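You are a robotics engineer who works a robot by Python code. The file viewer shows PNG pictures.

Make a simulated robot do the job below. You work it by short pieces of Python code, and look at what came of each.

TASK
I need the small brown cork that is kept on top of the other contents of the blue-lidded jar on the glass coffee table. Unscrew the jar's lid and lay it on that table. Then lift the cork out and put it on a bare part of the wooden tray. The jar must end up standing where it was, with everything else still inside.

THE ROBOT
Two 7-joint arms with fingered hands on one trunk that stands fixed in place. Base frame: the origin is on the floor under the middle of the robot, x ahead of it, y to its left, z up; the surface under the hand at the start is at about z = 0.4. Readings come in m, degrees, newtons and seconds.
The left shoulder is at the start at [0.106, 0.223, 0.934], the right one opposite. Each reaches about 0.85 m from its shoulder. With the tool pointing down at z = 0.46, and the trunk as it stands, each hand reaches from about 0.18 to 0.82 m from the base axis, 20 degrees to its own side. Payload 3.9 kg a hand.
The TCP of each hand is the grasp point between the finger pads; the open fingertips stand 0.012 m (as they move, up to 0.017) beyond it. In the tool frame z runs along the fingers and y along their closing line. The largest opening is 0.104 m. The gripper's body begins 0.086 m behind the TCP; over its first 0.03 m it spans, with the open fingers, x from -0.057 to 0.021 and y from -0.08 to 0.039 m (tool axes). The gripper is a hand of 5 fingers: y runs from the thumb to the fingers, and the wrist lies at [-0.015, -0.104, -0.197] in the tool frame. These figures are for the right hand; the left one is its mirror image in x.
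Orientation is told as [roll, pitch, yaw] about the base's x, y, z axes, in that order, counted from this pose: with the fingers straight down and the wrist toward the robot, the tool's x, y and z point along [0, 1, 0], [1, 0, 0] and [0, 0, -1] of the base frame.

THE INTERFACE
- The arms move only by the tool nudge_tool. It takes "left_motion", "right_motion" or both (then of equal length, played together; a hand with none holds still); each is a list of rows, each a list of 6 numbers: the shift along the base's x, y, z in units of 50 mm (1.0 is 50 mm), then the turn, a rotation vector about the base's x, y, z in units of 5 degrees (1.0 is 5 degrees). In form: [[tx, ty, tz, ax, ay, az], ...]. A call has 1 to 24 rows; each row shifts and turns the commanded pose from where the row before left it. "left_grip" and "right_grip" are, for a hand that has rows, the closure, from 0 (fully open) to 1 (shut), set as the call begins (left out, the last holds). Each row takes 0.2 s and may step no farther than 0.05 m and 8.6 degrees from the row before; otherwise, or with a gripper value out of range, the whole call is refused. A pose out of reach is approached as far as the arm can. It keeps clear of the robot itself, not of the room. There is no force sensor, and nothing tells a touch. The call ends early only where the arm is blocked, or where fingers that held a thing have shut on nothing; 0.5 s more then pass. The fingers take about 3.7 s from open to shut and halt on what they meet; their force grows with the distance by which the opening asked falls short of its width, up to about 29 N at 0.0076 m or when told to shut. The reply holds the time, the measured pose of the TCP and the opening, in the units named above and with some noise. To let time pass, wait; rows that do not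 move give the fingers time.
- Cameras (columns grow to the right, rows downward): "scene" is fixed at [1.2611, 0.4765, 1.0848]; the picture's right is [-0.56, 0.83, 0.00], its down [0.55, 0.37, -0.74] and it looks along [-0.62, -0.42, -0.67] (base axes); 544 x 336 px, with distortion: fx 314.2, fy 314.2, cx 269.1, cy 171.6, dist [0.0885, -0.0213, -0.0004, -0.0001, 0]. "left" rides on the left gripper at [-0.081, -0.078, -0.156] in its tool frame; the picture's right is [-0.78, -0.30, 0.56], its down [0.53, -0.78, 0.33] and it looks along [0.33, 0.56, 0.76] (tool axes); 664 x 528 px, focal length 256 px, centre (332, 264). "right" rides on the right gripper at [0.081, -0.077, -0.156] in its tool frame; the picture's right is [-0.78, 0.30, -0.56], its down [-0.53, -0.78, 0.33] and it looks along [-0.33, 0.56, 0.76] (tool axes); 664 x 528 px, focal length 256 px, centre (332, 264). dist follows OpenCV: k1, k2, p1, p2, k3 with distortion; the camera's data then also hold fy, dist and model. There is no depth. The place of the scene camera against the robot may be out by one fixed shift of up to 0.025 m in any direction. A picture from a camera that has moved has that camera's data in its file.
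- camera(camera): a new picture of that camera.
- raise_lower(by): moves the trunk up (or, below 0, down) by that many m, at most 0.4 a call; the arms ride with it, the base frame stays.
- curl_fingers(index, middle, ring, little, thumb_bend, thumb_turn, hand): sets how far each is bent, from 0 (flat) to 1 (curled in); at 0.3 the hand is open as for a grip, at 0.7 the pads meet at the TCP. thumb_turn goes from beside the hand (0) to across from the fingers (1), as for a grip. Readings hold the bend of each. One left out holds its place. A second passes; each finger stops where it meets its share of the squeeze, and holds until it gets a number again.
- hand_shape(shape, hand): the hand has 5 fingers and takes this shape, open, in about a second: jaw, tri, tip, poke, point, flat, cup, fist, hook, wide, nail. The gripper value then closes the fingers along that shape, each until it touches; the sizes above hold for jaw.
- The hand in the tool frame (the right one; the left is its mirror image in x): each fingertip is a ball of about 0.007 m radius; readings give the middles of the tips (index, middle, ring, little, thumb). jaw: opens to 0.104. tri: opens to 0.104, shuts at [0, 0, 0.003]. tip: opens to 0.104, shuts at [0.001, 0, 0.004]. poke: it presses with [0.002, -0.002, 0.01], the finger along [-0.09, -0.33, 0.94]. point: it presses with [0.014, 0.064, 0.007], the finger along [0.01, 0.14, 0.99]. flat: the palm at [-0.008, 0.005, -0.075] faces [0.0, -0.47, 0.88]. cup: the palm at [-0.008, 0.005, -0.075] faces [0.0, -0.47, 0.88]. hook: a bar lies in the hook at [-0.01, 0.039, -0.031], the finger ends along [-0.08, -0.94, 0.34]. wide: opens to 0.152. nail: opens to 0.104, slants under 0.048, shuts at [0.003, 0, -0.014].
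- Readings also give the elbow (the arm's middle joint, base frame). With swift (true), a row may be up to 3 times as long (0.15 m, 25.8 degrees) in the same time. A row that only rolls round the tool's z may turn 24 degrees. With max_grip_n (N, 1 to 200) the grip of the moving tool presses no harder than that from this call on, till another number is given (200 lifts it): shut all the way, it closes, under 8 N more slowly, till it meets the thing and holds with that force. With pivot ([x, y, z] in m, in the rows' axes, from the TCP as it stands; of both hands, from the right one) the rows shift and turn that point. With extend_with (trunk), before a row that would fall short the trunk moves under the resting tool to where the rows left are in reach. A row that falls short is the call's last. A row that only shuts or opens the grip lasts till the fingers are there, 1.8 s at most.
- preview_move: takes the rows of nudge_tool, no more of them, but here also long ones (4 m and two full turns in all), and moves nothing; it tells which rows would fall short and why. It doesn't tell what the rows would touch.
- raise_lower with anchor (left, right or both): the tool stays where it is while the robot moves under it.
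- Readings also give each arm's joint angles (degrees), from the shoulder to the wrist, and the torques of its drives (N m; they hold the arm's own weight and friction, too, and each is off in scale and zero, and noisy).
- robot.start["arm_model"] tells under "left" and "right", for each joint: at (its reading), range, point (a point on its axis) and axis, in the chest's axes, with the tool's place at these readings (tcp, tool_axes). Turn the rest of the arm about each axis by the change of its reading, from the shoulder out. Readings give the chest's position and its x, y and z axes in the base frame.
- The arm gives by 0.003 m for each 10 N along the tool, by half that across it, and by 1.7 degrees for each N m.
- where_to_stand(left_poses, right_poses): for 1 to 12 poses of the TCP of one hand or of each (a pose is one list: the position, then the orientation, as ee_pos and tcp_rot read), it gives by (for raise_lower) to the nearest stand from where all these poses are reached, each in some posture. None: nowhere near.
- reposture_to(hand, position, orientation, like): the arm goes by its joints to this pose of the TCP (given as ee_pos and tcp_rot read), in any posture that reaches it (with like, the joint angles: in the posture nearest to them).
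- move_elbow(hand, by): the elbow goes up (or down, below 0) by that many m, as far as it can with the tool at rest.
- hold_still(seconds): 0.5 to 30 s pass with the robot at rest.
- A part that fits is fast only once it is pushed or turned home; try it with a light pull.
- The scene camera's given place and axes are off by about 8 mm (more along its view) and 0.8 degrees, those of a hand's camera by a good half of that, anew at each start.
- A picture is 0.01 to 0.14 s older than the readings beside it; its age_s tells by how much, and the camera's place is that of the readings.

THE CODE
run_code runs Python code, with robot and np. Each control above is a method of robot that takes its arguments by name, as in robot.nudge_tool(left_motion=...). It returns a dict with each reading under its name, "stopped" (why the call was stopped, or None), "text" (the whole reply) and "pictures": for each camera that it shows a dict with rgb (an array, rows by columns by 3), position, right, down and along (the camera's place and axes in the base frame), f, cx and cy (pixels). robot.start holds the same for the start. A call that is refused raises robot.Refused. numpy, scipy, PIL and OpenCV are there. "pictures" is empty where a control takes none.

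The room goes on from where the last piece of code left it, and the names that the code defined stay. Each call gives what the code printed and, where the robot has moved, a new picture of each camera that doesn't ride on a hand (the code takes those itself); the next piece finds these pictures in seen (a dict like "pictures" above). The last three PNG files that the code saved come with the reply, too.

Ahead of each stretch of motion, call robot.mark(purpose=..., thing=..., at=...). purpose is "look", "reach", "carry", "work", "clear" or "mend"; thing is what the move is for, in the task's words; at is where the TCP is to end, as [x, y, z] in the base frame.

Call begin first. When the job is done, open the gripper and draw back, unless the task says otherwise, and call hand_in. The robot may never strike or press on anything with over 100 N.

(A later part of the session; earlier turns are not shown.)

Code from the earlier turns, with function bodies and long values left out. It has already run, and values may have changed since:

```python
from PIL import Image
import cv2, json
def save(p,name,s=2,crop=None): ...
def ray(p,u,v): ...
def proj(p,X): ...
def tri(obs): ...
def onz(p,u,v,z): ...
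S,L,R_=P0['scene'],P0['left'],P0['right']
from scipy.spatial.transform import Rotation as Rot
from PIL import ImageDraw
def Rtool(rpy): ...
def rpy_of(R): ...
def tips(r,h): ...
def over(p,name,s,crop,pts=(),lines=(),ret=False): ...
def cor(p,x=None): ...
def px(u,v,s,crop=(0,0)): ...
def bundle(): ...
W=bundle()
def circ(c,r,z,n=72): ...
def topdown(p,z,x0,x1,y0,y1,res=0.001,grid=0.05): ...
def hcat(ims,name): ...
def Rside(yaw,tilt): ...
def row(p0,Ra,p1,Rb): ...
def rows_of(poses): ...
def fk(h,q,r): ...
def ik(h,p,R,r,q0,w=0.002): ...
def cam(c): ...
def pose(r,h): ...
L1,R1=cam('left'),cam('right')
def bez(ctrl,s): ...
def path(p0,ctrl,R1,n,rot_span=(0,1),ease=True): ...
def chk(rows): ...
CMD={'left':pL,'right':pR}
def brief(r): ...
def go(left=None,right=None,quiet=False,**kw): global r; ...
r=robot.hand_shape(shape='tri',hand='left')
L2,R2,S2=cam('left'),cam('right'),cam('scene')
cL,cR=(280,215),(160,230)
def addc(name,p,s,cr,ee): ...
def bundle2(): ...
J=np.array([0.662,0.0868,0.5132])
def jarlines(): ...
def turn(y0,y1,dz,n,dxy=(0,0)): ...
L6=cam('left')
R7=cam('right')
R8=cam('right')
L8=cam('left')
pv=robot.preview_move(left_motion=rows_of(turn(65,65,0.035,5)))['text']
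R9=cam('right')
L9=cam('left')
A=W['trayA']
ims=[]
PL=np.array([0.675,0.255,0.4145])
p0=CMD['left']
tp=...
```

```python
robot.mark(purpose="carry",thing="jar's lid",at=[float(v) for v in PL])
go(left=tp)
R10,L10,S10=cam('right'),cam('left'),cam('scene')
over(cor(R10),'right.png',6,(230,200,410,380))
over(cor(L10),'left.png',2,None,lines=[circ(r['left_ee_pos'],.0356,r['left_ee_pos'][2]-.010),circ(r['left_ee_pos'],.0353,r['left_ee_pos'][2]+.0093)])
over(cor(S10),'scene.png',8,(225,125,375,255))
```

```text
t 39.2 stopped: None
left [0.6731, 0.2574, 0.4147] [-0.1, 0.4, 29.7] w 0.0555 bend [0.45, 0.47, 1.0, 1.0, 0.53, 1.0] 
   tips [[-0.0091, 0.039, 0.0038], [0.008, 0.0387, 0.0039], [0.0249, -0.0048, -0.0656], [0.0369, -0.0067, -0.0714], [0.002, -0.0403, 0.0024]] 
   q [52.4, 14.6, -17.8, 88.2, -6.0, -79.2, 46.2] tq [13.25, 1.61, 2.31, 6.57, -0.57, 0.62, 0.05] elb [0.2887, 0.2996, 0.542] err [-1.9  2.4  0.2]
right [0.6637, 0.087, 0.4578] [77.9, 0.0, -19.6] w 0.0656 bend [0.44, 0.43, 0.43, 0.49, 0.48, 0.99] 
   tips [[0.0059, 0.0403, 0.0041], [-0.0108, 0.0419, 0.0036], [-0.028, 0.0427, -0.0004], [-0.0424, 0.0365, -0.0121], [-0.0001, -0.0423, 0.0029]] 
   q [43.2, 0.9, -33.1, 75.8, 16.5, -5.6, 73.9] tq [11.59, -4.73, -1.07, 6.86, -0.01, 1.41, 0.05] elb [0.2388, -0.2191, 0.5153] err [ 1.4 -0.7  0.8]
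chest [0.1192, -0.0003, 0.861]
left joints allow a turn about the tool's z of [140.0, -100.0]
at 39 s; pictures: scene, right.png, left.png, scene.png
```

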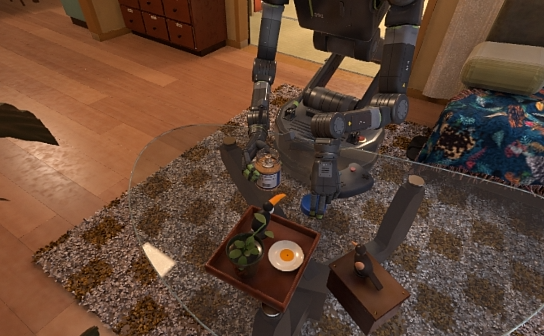

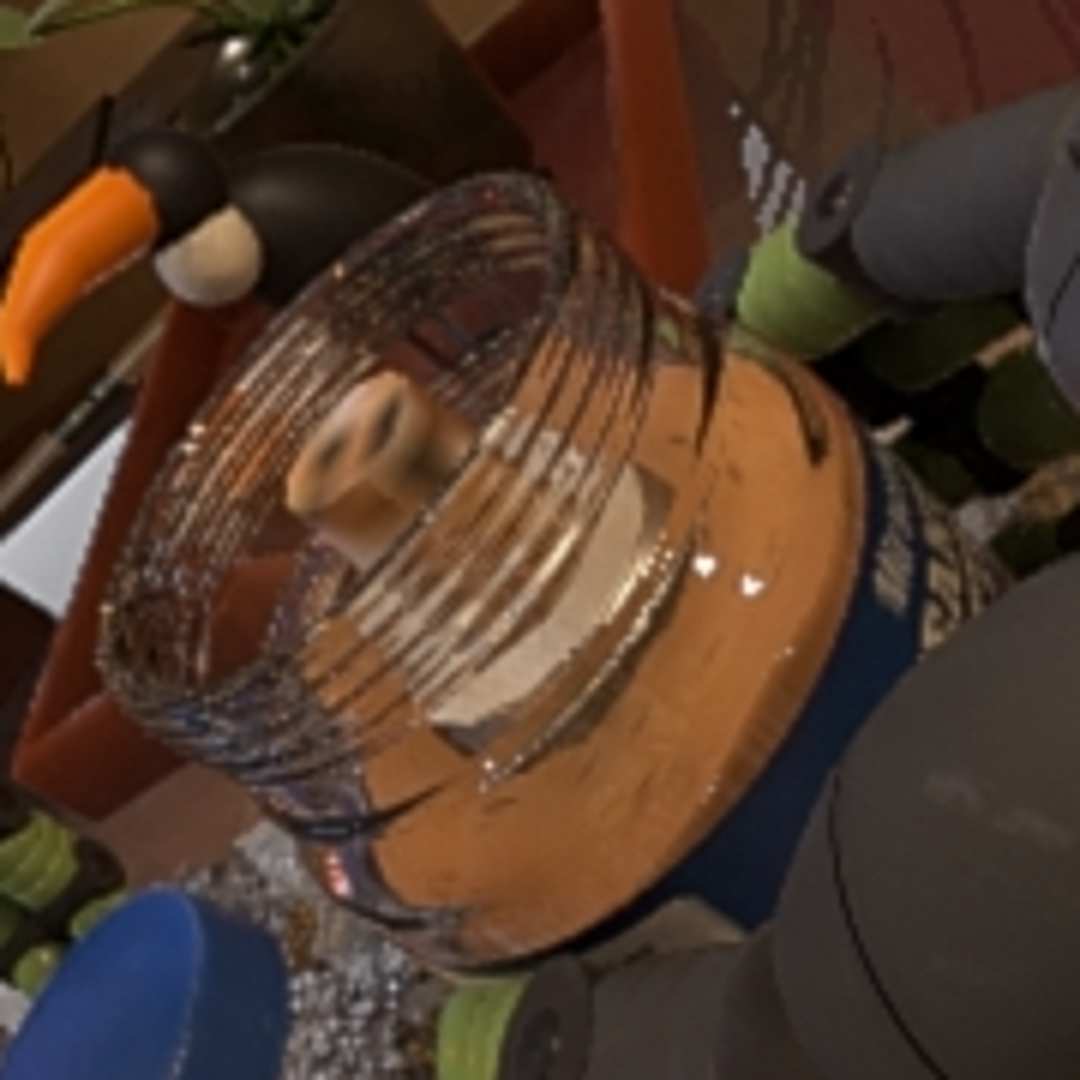

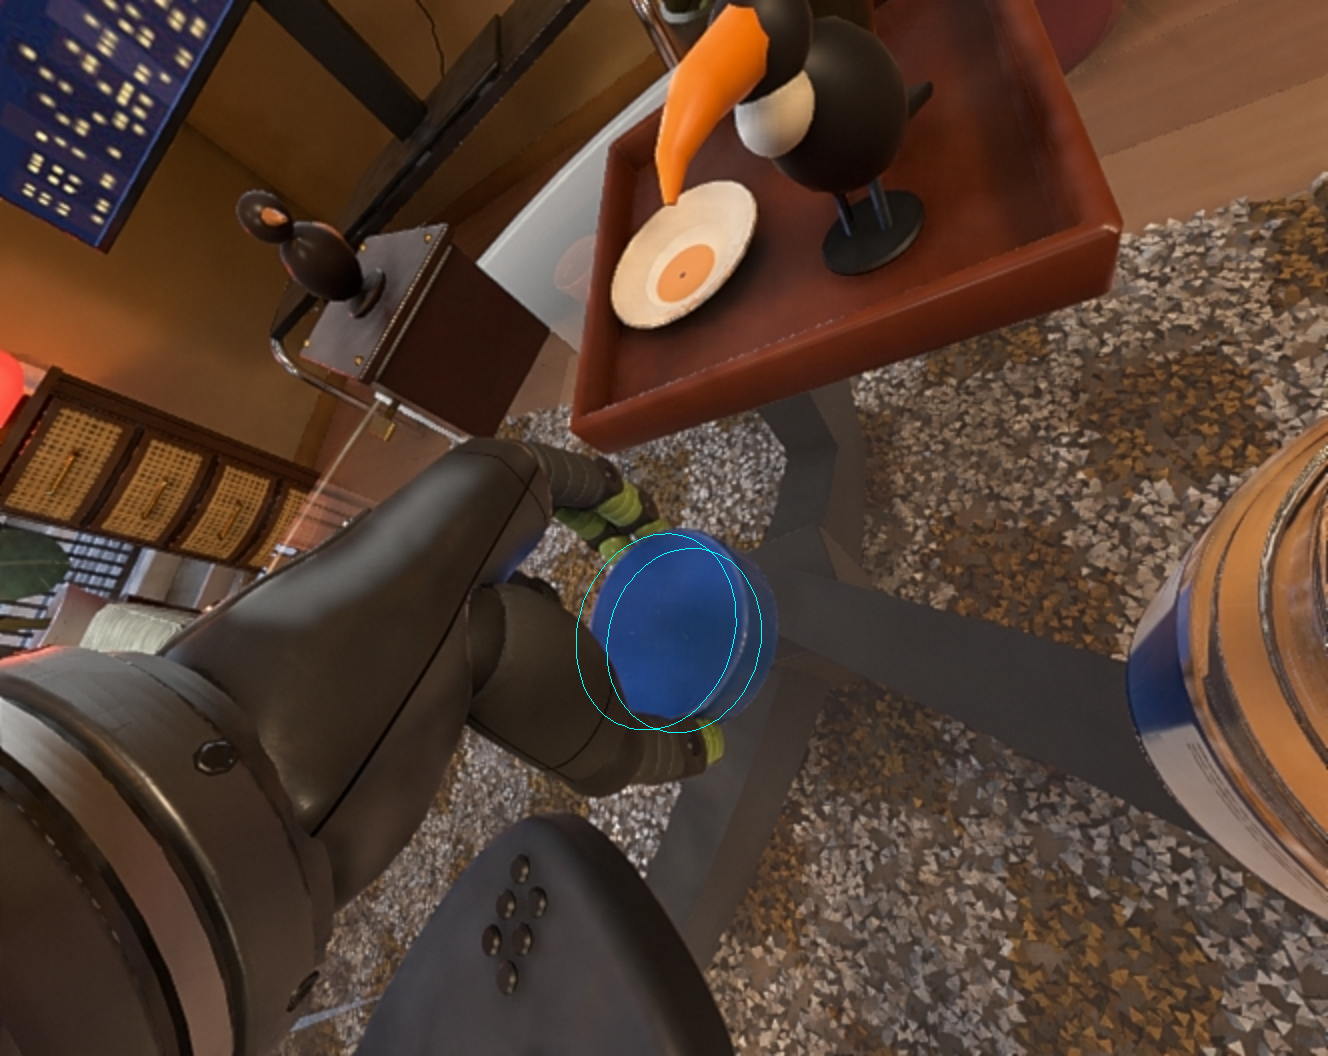

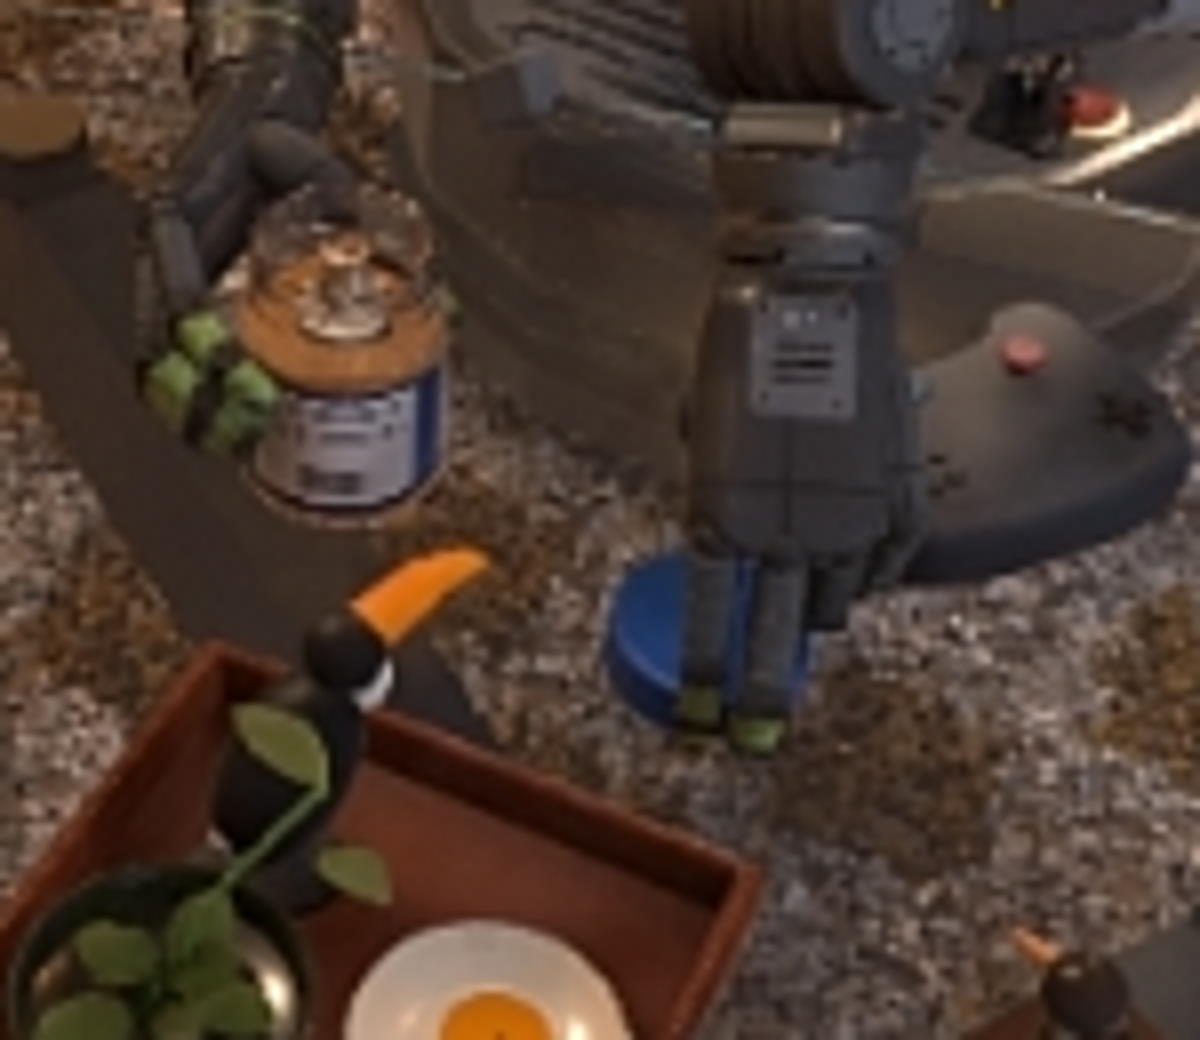

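```python
tp=turn(30,30,-0.0028,1)
robot.mark(purpose="carry",thing="jar's lid",at=[float(v) for v in tp[-1][0]])
go(left=tp)
robot.mark(purpose="clear",thing="jar's lid",at=[float(v) for v in tp[-1][0]])
go(left=[CMD['left']]*2,left_grip=0.10)
R11,L11,S11=cam('right'),cam('left'),cam('scene')
C0,e=tri([(cor(R10),*px(350,442,6,(230,200))),(cor(S10),*px(345,248,8,(225,125)))]);print('cork',C0,e)
print([onz(cor(R10),*px(u,v,6,(230,200)),C0[2]) for u,v in [(290,505),(400,373)]])
print('beak',tri([(cor(L10),*px(670,205,2)),(cor(S10),*px(487,560,8,(225,125))),(cor(R10),*px(15,385,6,(230,200)))]))
print('head',tri([(cor(L10),*px(765,35,2)),(cor(S10),*px(345,655,8,(225,125))),(cor(R10),*px(165,190,6,(230,200)))]))
print('body',tri([(cor(L10),*px(835,105,2)),(cor(S10),*px(288,772,8,(225,125))),(cor(R1),*px(274,200,2))]))
print('tbase',tri([(cor(L10),*px(874,230,2)),(cor(R1),*px(273,245,2)),(cor(L1),*px(864,269,2))]))
print('egg',tri([(cor(L10),*px(682,275,2)),(cor(S10),*px(497,1035,8,(225,125))),(cor(L1),*px(776,320,2))]))
hcat([topdown(cor(L11),z,0.62,0.95,0.08,0.36,0.0005,0.02) for z in (0.406,0.423)]+[topdown(cor(S11),0.406,0.62,0.95,0.08,0.36,0.0005,0.02)],'a.png')
over(cor(L11),'left.png',2,None,lines=[circ(r['left_ee_pos'],.0356,.4),circ(r['left_ee_pos'],.0353,.4195)])
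over(cor(R11),'right.png',6,(200,200,410,430),lines=[circ(J,.0325,.511),circ(C0,.009,C0[2]),circ(J,.021,.485)])
```

```text
t 39.7 stopped: None
left [0.6736, 0.2559, 0.4124] [-0.1, 0.3, 29.7] w 0.0555 bend [0.45, 0.47, 1.0, 1.0, 0.53, 1.0] 
   tips [[-0.0091, 0.039, 0.0038], [0.008, 0.0387, 0.0039], [0.0249, -0.0048, -0.0656], [0.0369, -0.0067, -0.0714], [0.0005, -0.0397, 0.0033]] 
   q [52.4, 14.6, -17.8, 87.9, -6.1, -78.9, 46.2] tq [12.67, 1.66, 2.17, 5.98, -0.52, 0.52, 0.07] elb [0.2868, 0.2967, 0.5423] err [-1.4  0.9  0.7]
right [0.6637, 0.087, 0.4578] [77.9, 0.0, -19.6] w 0.0656 bend [0.44, 0.43, 0.43, 0.49, 0.48, 0.99] 
   tips [[0.0059, 0.0403, 0.0041], [-0.0108, 0.0419, 0.0036], [-0.028, 0.0427, -0.0004], [-0.0424, 0.0365, -0.0121], [-0.0001, -0.0423, 0.0029]] 
   q [43.2, 0.9, -33.2, 75.7, 16.5, -5.6, 73.9] tq [11.74, -4.75, -1.25, 6.58, 0.04, 1.46, 0.06] elb [0.2388, -0.2191, 0.5153] err [ 1.4 -0.7  0.8]
chest [0.1191, -0.0003, 0.8611]
left joints allow a turn about the tool's z of [140.0, -100.0]
t 41.5 stopped: None
left [0.674, 0.2563, 0.412] [-0.1, 0.3, 29.7] w 0.0928 bend [0.34, 0.33, 0.95, 0.97, 0.35, 0.98] 
   tips [[-0.0094, 0.0535, 0.0036], [0.0087, 0.055, 0.004], [0.0252, -0.0067, -0.0557], [0.0373, -0.0082, -0.062], [0.0003, -0.0553, 0.0026]] 
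   q [52.4, 14.6, -17.8, 87.8, -6.1, -78.8, 46.2] tq [13.32, 1.75, 2.4, 6.87, -0.49, 0.52, 0.05] elb [0.2905, 0.299, 0.5422] err [-1.   1.3  0.3]
right [0.6637, 0.087, 0.4577] [77.9, 0.0, -19.6] w 0.0656 bend [0.44, 0.43, 0.43, 0.49, 0.48, 0.99] 
   tips [[0.0059, 0.0403, 0.0041], [-0.0108, 0.0419, 0.0036], [-0.0268, 0.0421, 0.0011], [-0.0424, 0.0365, -0.0121], [-0.0001, -0.0423, 0.0029]] 
   q [43.2, 0.9, -33.1, 75.7, 16.5, -5.6, 73.9] tq [11.65, -4.45, -1.13, 6.9, 0.05, 1.44, 0.06] elb [0.2396, -0.2153, 0.515] err [ 1.4 -0.7  0.7]
chest [0.1191, -0.0003, 0.861]
left joints allow a turn about the tool's z of [140.0, -100.0]
cork [0.6633 0.0875 0.5066] [0.0004, 0.0004]
[array([0.659 , 0.0951, 0.5066]), array([0.6701, 0.0812, 0.5066])]
beak (array([0.7633, 0.2094, 0.5023]), [0.0012, 0.0002, 0.0012])
head (array([0.8181, 0.1916, 0.4978]), [0.002, 0.0009, 0.0012])
body (array([0.8381, 0.1839, 0.4581]), [0.0033, 0.0015, 0.003])
tbase (array([0.8351, 0.1834, 0.4104]), [0.0014, 0.0002, 0.0012])
egg (array([0.854 , 0.2752, 0.4118]), [0.0016, 0.0012, 0.0013])
at 41 s; pictures: scene, a.png, left.png, right.png
```

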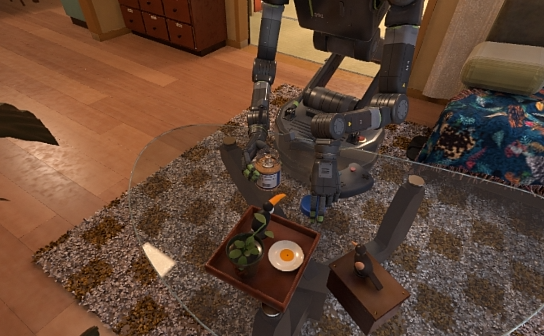

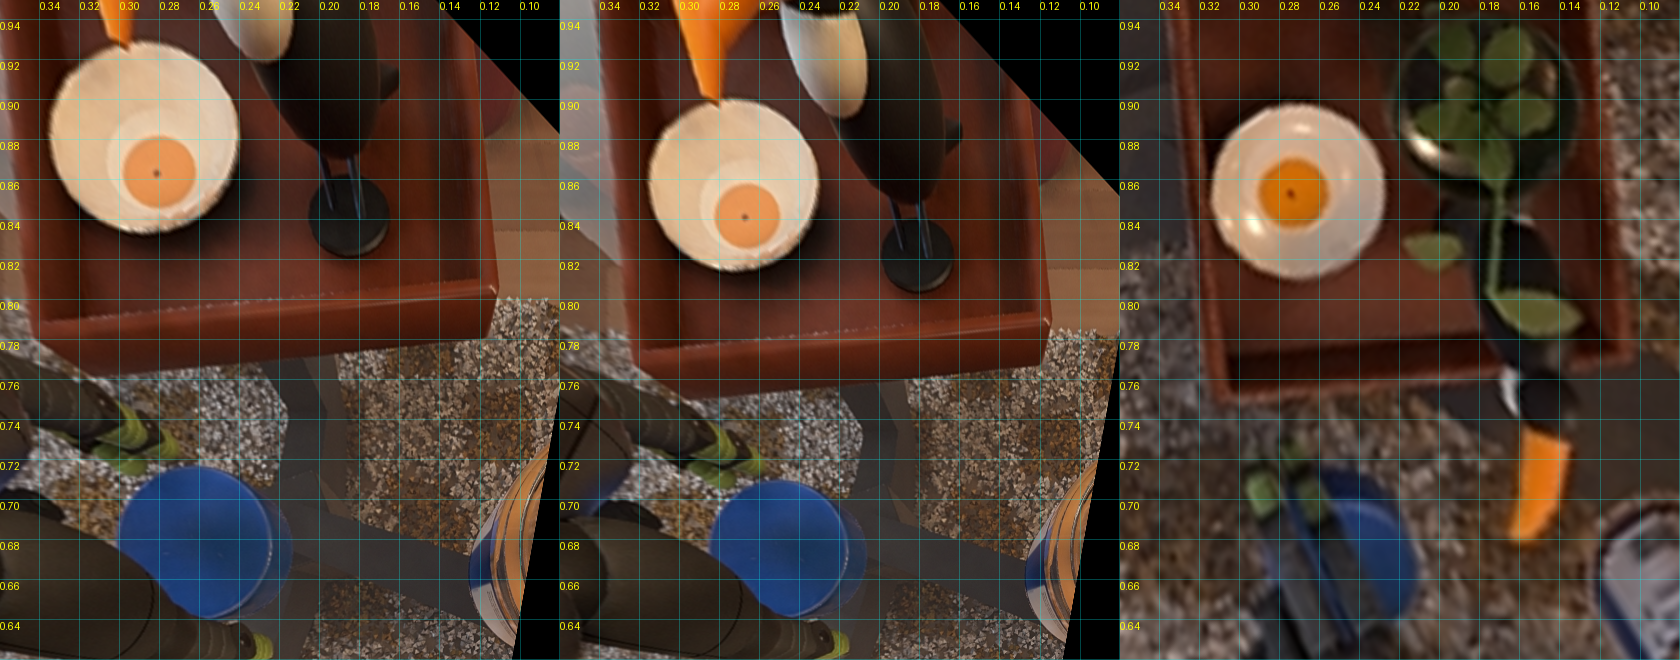

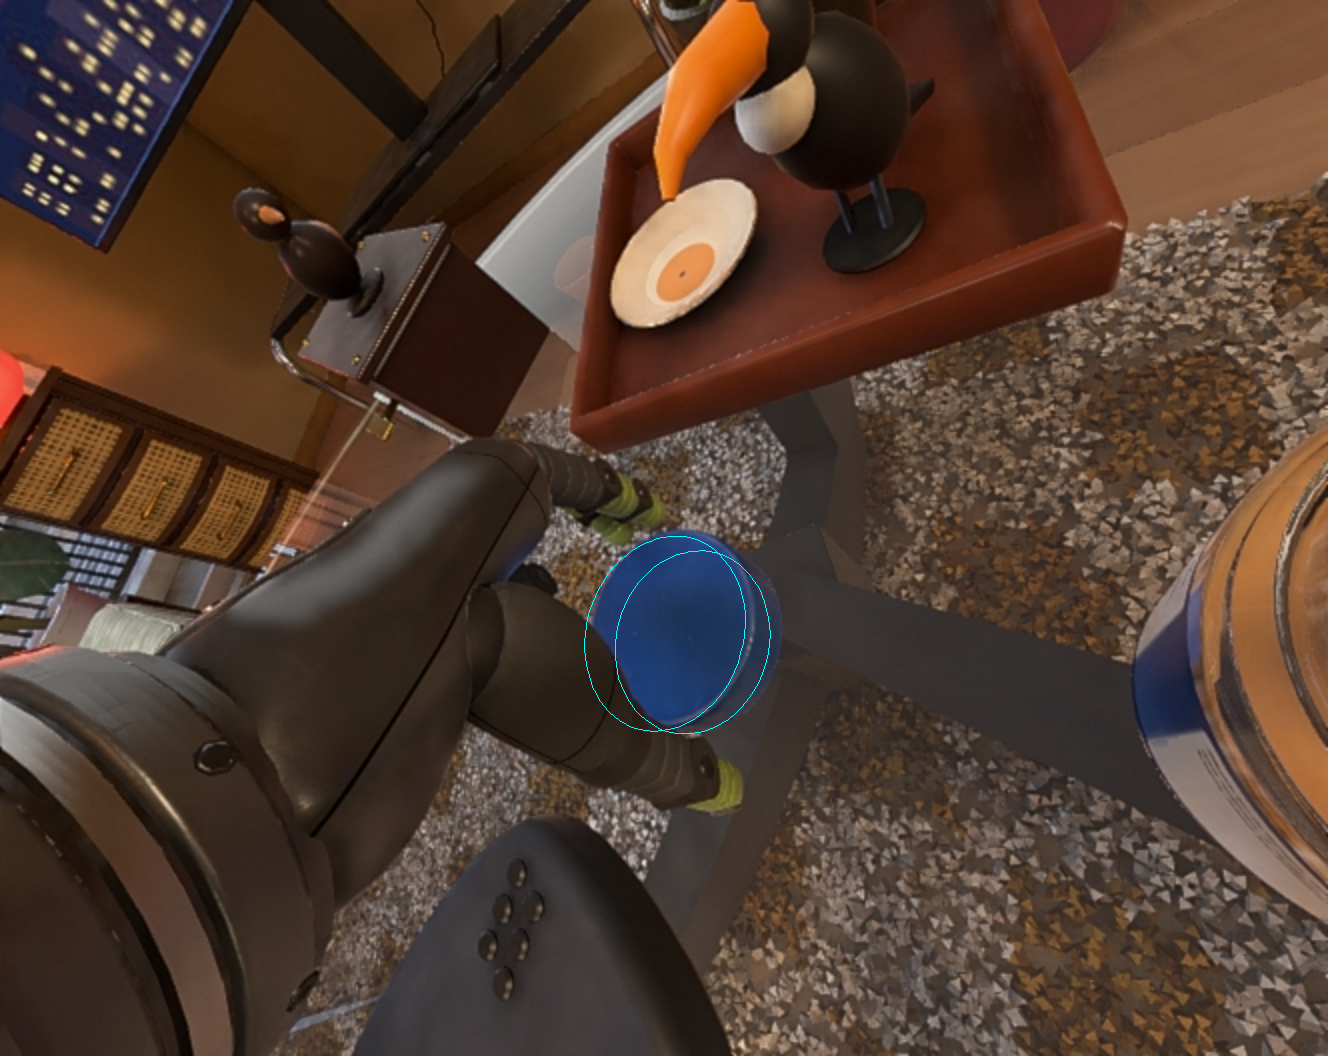

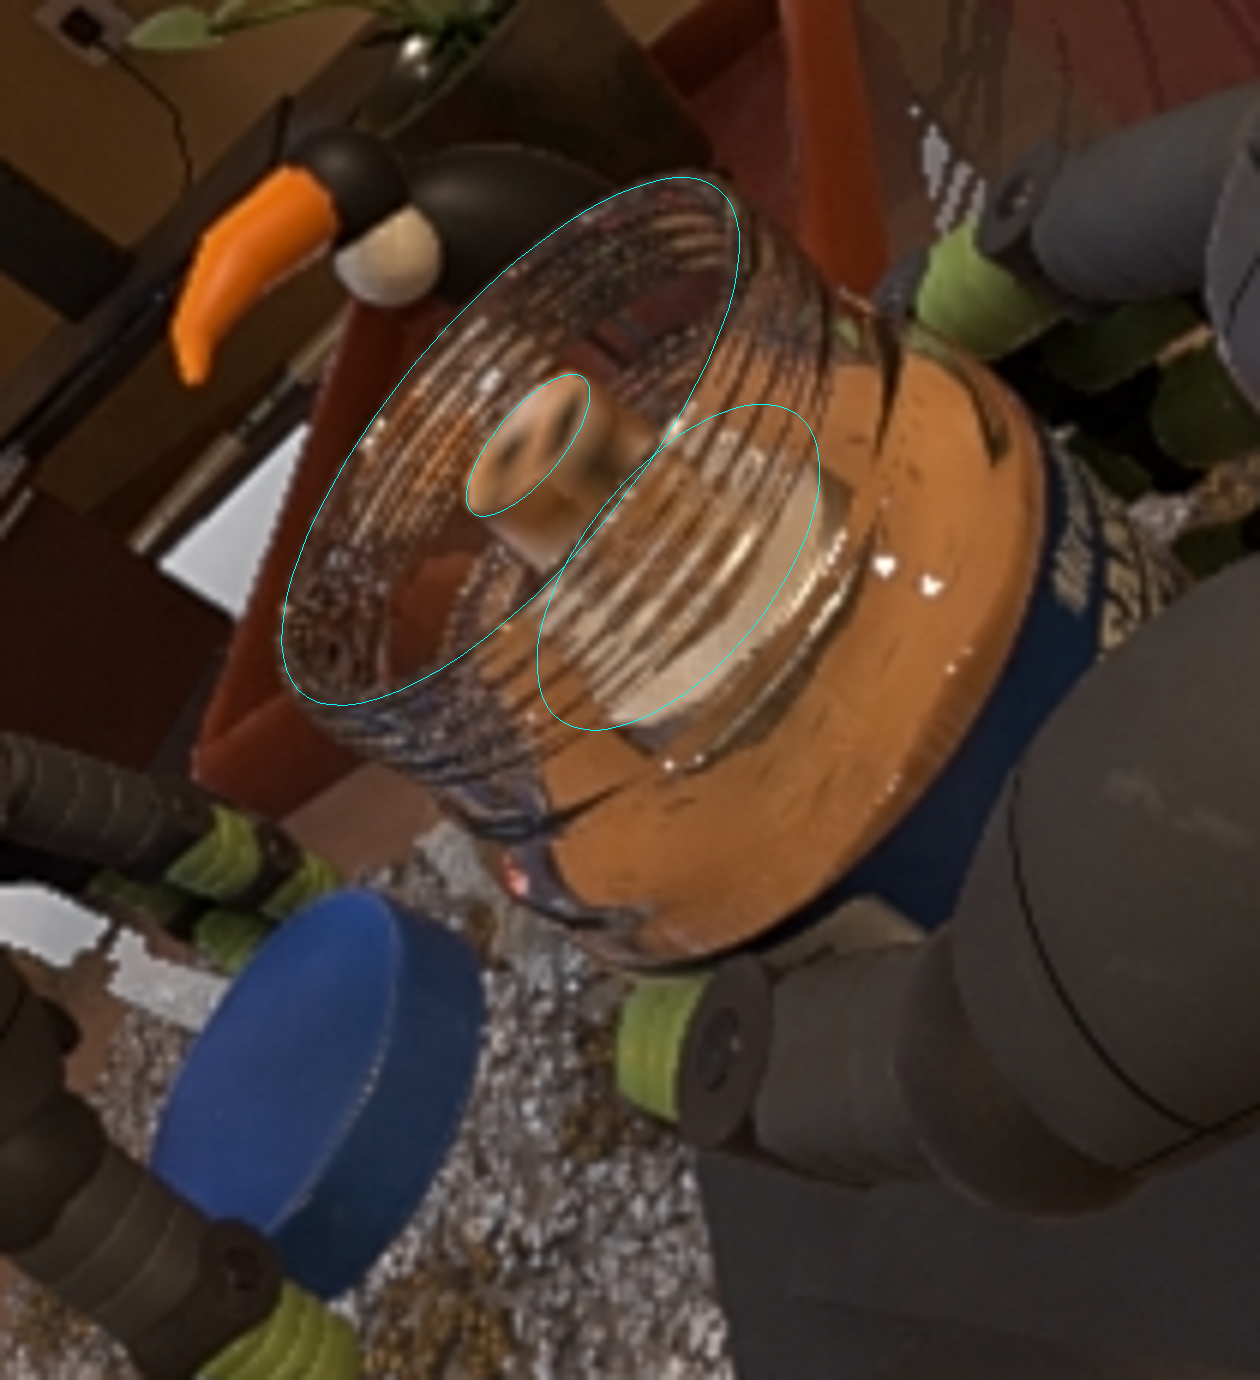

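```python
def Rp(yaw,tilt,t2=0):
    Rz=Rtool([0,0,yaw])
    return Rz@Rot.from_euler('y',tilt,degrees=True).as_matrix()@Rot.from_euler('x',t2,degrees=True).as_matrix()
print(Rp(-80,25).round(2))
T=np.array([0.797,0.27,0.422])
for yaw in (-65,-75,-85):
  for tilt in (15,20,25,30,35):
    Rr=Rp(yaw,tilt);q,e=ik('left',T,Rr,r,np.array([75,20,-40,50,60,-50,-30.]))
    print(yaw,tilt,q.round(0),round(e,2),robot.preview_move(left_motion=rows_of([CMD['left'],(C0+[0,0.05,0.06],Rr),(C0,Rr),(C0+[0,0,0.05],Rr),(T+[-0.03,0.03,0.12],Rr),(T+[0,0,0.03],Rr),(T,Rr)]))['text'].split('\n')[0][:140])
```

```text
[[ 0.89  0.17  0.42]
 [ 0.16 -0.98  0.07]
 [ 0.42  0.   -0.91]]
-65 15 [ 89.  19. -33.  26.  73. -58. -87.] 0.0 every row is in reach
-65 20 [ 84.  23. -35.  38.  72. -54. -82.] 0.0 every row is in reach
-65 25 [ 80.  25. -37.  46.  71. -49. -80.] 0.0 every row is in reach
-65 30 [ 77.  27. -39.  52.  69. -44. -77.] 0.0 every row is in reach
-65 35 [ 75.  29. -42.  56.  66. -38. -75.] 0.0 every row is in reach
-75 15 [  97.   14.  -28.    7.   74.  -62. -107.] 0.55 left hand would fall short: row 6 (row 6: the arm is stretched; short by 0.01 m and 0.0 degrees; no clear posture reaches the last pose from
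-75 20 [  89.   19.  -31.   24.   75.  -60. -102.] 0.01 every row is in reach
-75 25 [ 83.  22. -32.  36.  76. -56. -98.] 0.0 every row is in reach
-75 30 [ 79.  25. -33.  44.  76. -51. -97.] 0.0 every row is in reach
-75 35 [ 76.  27. -34.  50.  76. -46. -97.] 0.0 every row is in reach
-85 15 [  97.   15.  -28.    7.   74.  -66. -116.] 1.77 left hand would fall short: row 5, 6 (row 5: joint 4 at its end (1 is at the shoulder); short by 0.025 m and 0.0 degrees; no clear posture r
-85 20 [  96.   15.  -27.    7.   75.  -64. -120.] 0.78 left hand would fall short: row 6 (row 6: the arm is stretched; short by 0.017 m and 0.0 degrees; no clear posture reaches the last pose fro
-85 25 [  91.   17.  -28.   17.   78.  -63. -119.] 0.01 every row is in reach
-85 30 [  84.   21.  -29.   32.   79.  -60. -115.] 0.0 every row is in reach
-85 35 [  79.   24.  -28.   40.   80.  -56. -116.] 0.0 every row is in reach
at 41 s; pictures: scene
```

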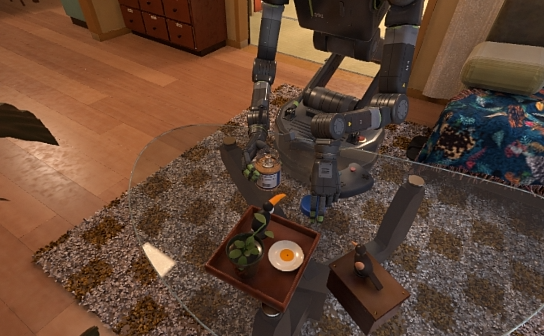

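```python
RK=Rp(-76,25)
p0=CMD['left']
t1=path(p0,[p0[0]+[0,0,0.045],p0[0]+[0,0,0.08],[0.66,0.245,0.52]],Rp(5,5),7,(0.35,1))
H=np.array([C0[0],C0[1],0.538])
t2=path(t1[-1],[[0.645,0.22,0.575],H+[0,0.01,0.05],H],RK,15,(0,0.92))
print(chk(rows_of(t1)),chk(rows_of(t2)))
pv=robot.preview_move(left_motion=rows_of(t1)+rows_of(t2))['text'];print(pv);assert pv.startswith('every')
robot.mark(purpose="clear",thing="jar's lid",at=[float(v) for v in t1[-1][0]])
go(left=t1,quiet=True);assert not r['stopped']
robot.mark(purpose="reach",thing="small brown cork",at=[float(v) for v in H])
r=robot.hand_shape(shape='tip',hand='left')
L12=cam('left')
go(left=t2,left_grip=0.73)
R13,L13,S13=cam('right'),cam('left'),cam('scene');r13=r
ln=[circ(J,.0325,.511),circ(C0,.009,C0[2])]
over(cor(R13),'right.png',3.5,(0,80,420,430),lines=ln,pts=tips(r,'left'))
over(cor(L13),'left.png',5,(220,200,460,420),lines=ln,pts=tips(r,'left'))
over(cor(S13),'scene.png',7,(215,85,375,235),pts=tips(r,'left'))
```

```text
(7, np.float64(0.0197), np.float64(6.97)) (15, np.float64(0.0177), np.float64(7.51))
every row is in reach
left fingertips at the last pose, as now bent (base frame): [[0.669, 0.034, 0.53], [0.685, 0.036, 0.537], [0.66, 0.094, 0.599], [0.668, 0.097, 0.609], [0.651, 0.141, 0.535]]
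t 47.8 stopped: None
left [0.6616, 0.0874, 0.5365] [25.2, 0.1, -76.1] w 0.0273 bend [0.59, 0.93, 0.95, 0.96, 0.6, 1.0] 
   tips [[0.0005, 0.0213, 0.0037], [0.0089, -0.0039, -0.0468], [0.0247, -0.0064, -0.0548], [0.0374, -0.0076, -0.0602], [-0.0004, -0.0222, 0.0019]] 
   q [68.4, 25.0, -37.3, 100.2, 47.3, -70.6, -42.1] tq [14.5, 1.13, 5.22, 5.76, 0.1, 0.91, 0.07] elb [0.3485, 0.3517, 0.6033] err [-1.7 -0.1 -1.5]
right [0.6637, 0.0871, 0.4578] [77.9, 0.0, -19.6] w 0.0638 bend [0.44, 0.43, 0.43, 0.49, 0.48, 0.99] 
   tips [[0.0059, 0.0403, 0.0041], [-0.0108, 0.0419, 0.0036], [-0.0268, 0.0421, 0.0011], [-0.0419, 0.0368, -0.011], [-0.0001, -0.0423, 0.0029]] 
   q [43.1, 0.9, -33.1, 75.9, 16.4, -5.7, 73.9] tq [11.49, -3.83, -0.99, 6.92, 0.05, 1.39, 0.07] elb [0.2389, -0.2153, 0.5133] err [ 1.4 -0.6  0.8]
chest [0.1195, -0.0003, 0.8607]
left joints allow a turn about the tool's z of [170.0, -110.0]
at 48 s; pictures: scene, right.png, left.png, scene.png
```

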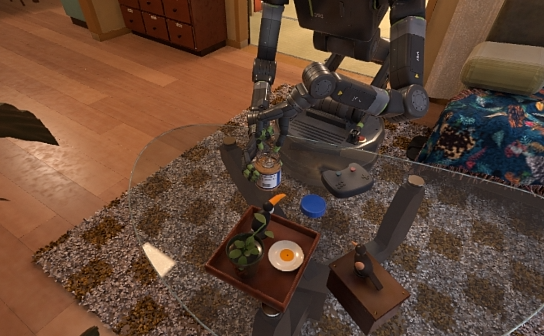

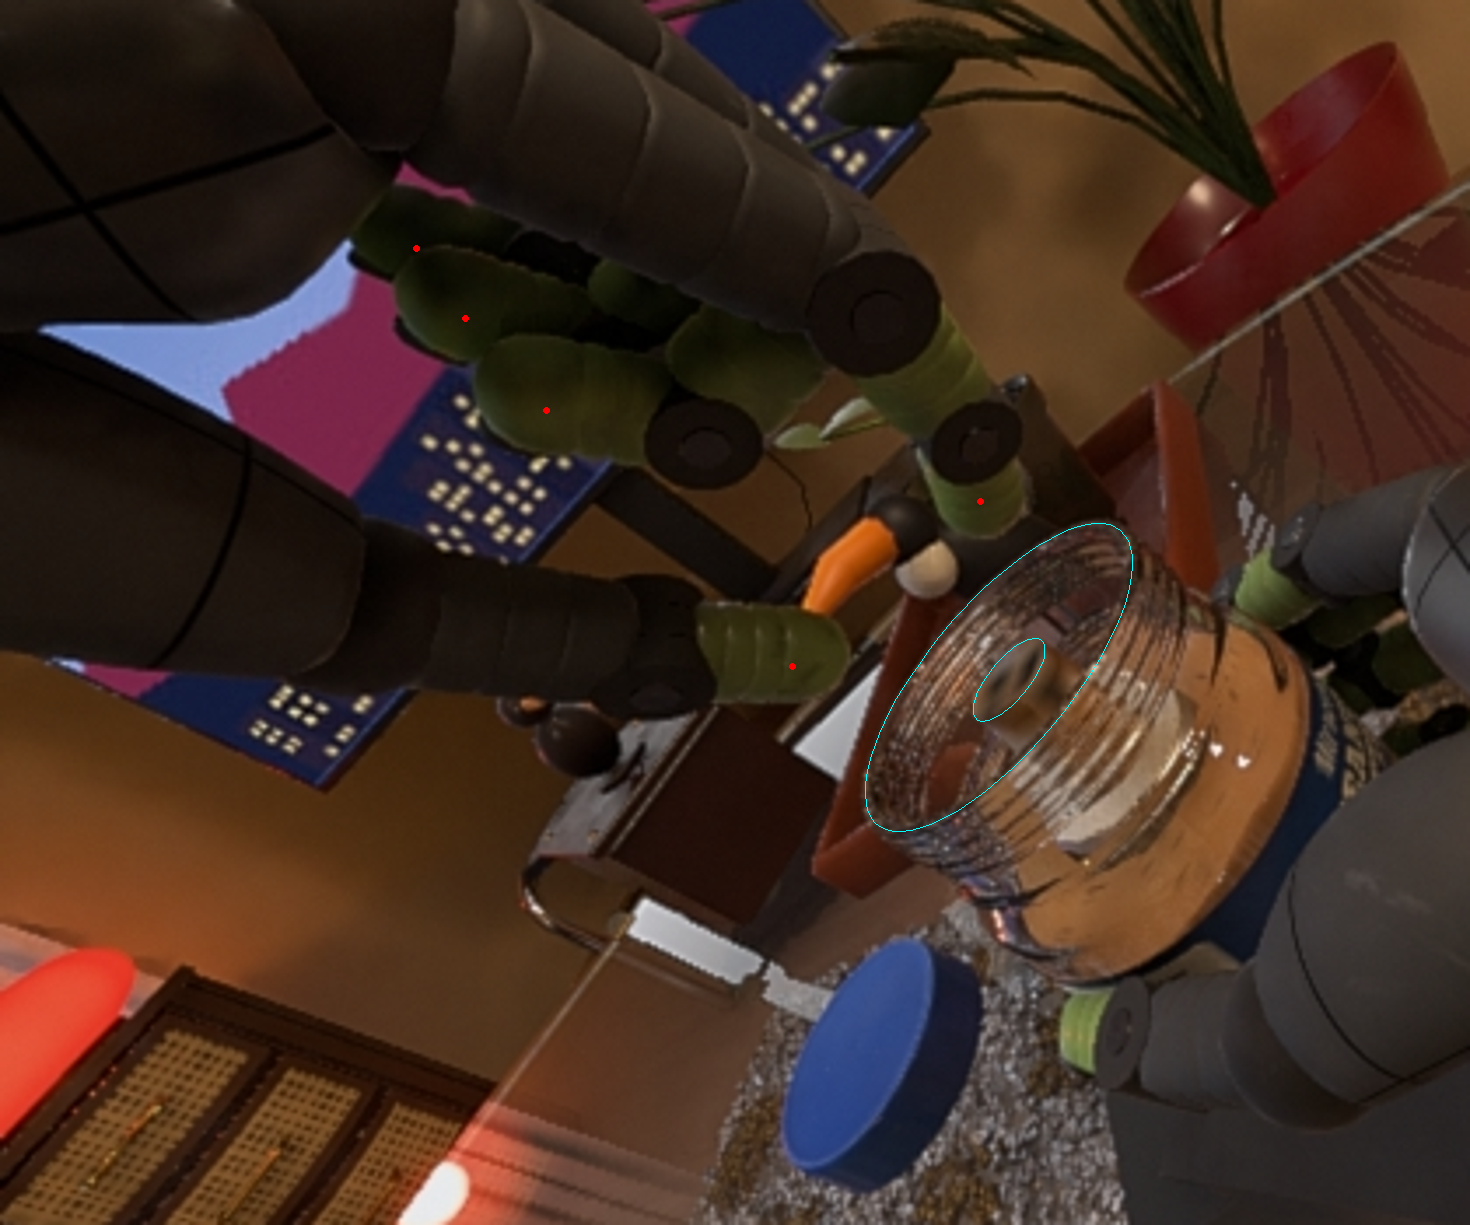

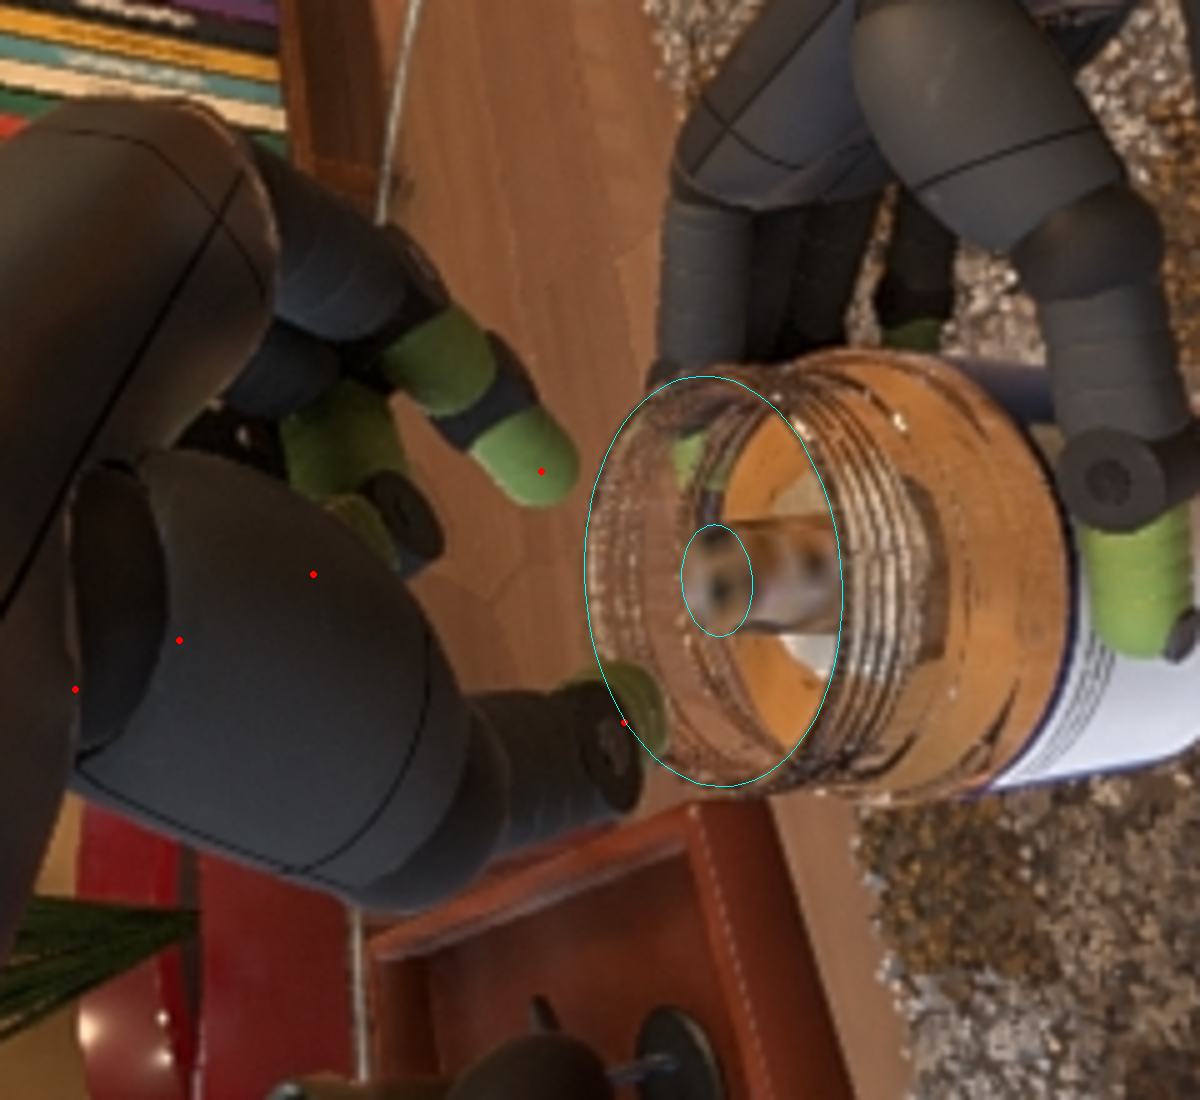

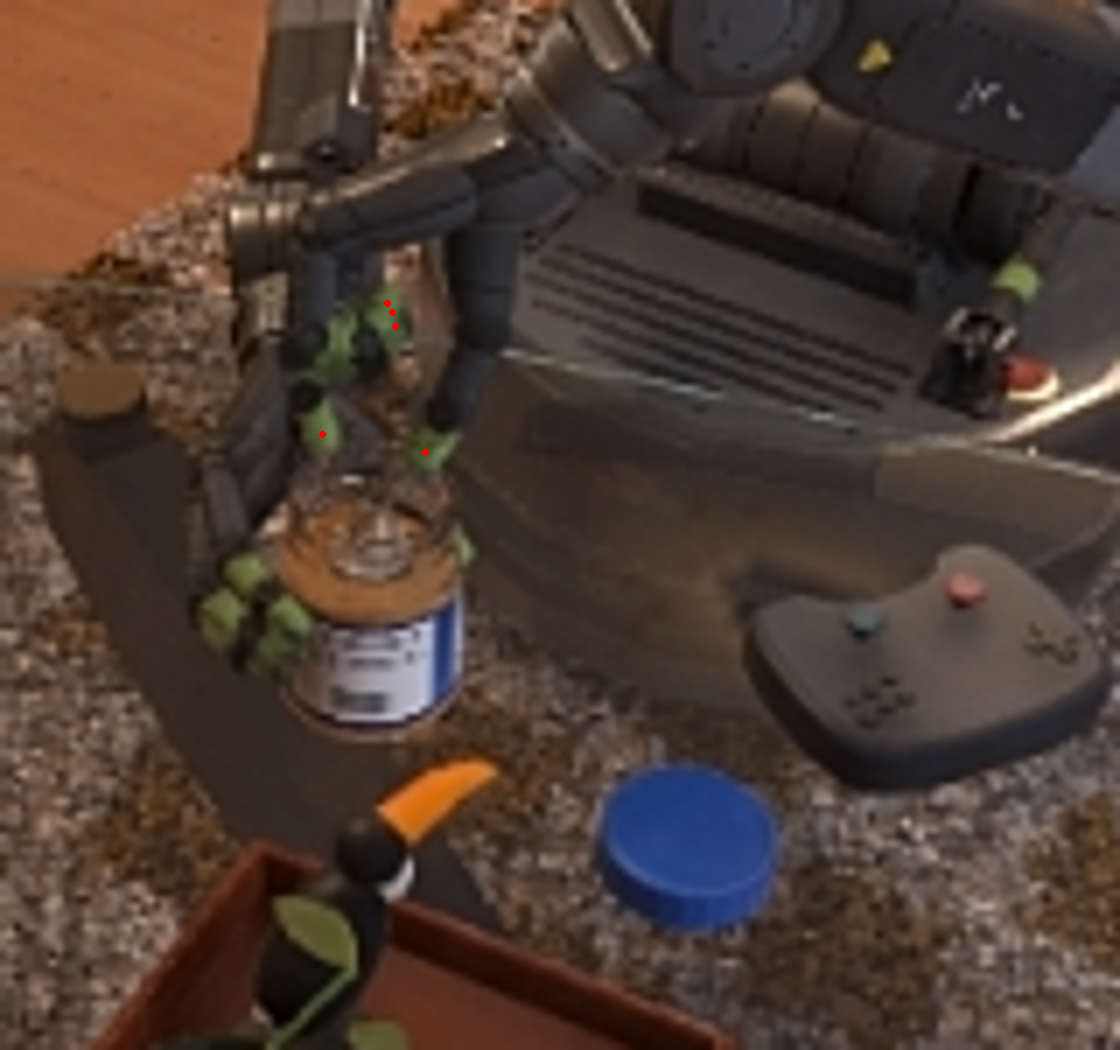

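```python
def planeview(p,O,ex,ey,a0,a1,b0,b1,res=0.00015,grid=0.01):
    A_,B_=np.meshgrid(np.arange(a0,a1,res),np.arange(b0,b1,res))
    uv=proj(p,O+A_.reshape(-1,1)*ex+B_.reshape(-1,1)*ey).astype(np.float32)
    src=(255*(np.asarray(p['rgb'])/255.)**0.7).astype(np.uint8)
    im=Image.fromarray(cv2.remap(src,uv[:,0].reshape(A_.shape),uv[:,1].reshape(A_.shape),cv2.INTER_CUBIC));d=ImageDraw.Draw(im,'RGBA')
    for a in np.arange(np.ceil(a0/grid)*grid,a1,grid): d.line([((a-a0)/res,0),((a-a0)/res,im.height)],fill=(0,255,255,70));d.text(((a-a0)/res,0),'%.0f'%(a*1000),fill='yellow')
    for b in np.arange(np.ceil(b0/grid)*grid,b1,grid): d.line([(0,(b-b0)/res),(im.width,(b-b0)/res)],fill=(0,255,255,70));d.text((0,(b-b0)/res),'%.0f'%(b*1000),fill='yellow')
    return im
O,Rt=pose(r,'left')
hcat([planeview(cor(p),O,Rt[:,1],Rt[:,2],-.06,.06,-.09,.06) for p in (R13,L13)],'a.png')
print(tri([(cor(R13),*px(1010,680,3.5,(0,80))),(cor(L13),*px(715,578,5,(220,200))),(cor(S10),*px(345,248,8,(225,125)))]))
print(tri([(cor(R13),*px(1010,680,3.5,(0,80))),(cor(L13),*px(715,578,5,(220,200)))]))
ims=[]
for p in (R13,L13,L12):
    d=C0-cor(p)['position'];d[2]=0;d/=np.linalg.norm(d)
    ims.append(planeview(cor(p),C0,np.array([d[1],-d[0],0]),np.array([0,0,-1.]),-.04,.04,-.03,.06,0.00013,0.01))
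hcat(ims,'b.png')
hcat([topdown(cor(p),0.511,J[0]-.045,J[0]+.045,J[1]-.045,J[1]+.045,0.00015,0.01) for p in (R13,L13,L12)],'c.png')
```

```text
(array([0.663 , 0.0874, 0.5066]), [0.0002, 0.0004, 0.0004])
(array([0.6631, 0.0872, 0.5066]), [0.0002, 0.0002])
at 48 s; pictures: a.png, b.png, c.png
```

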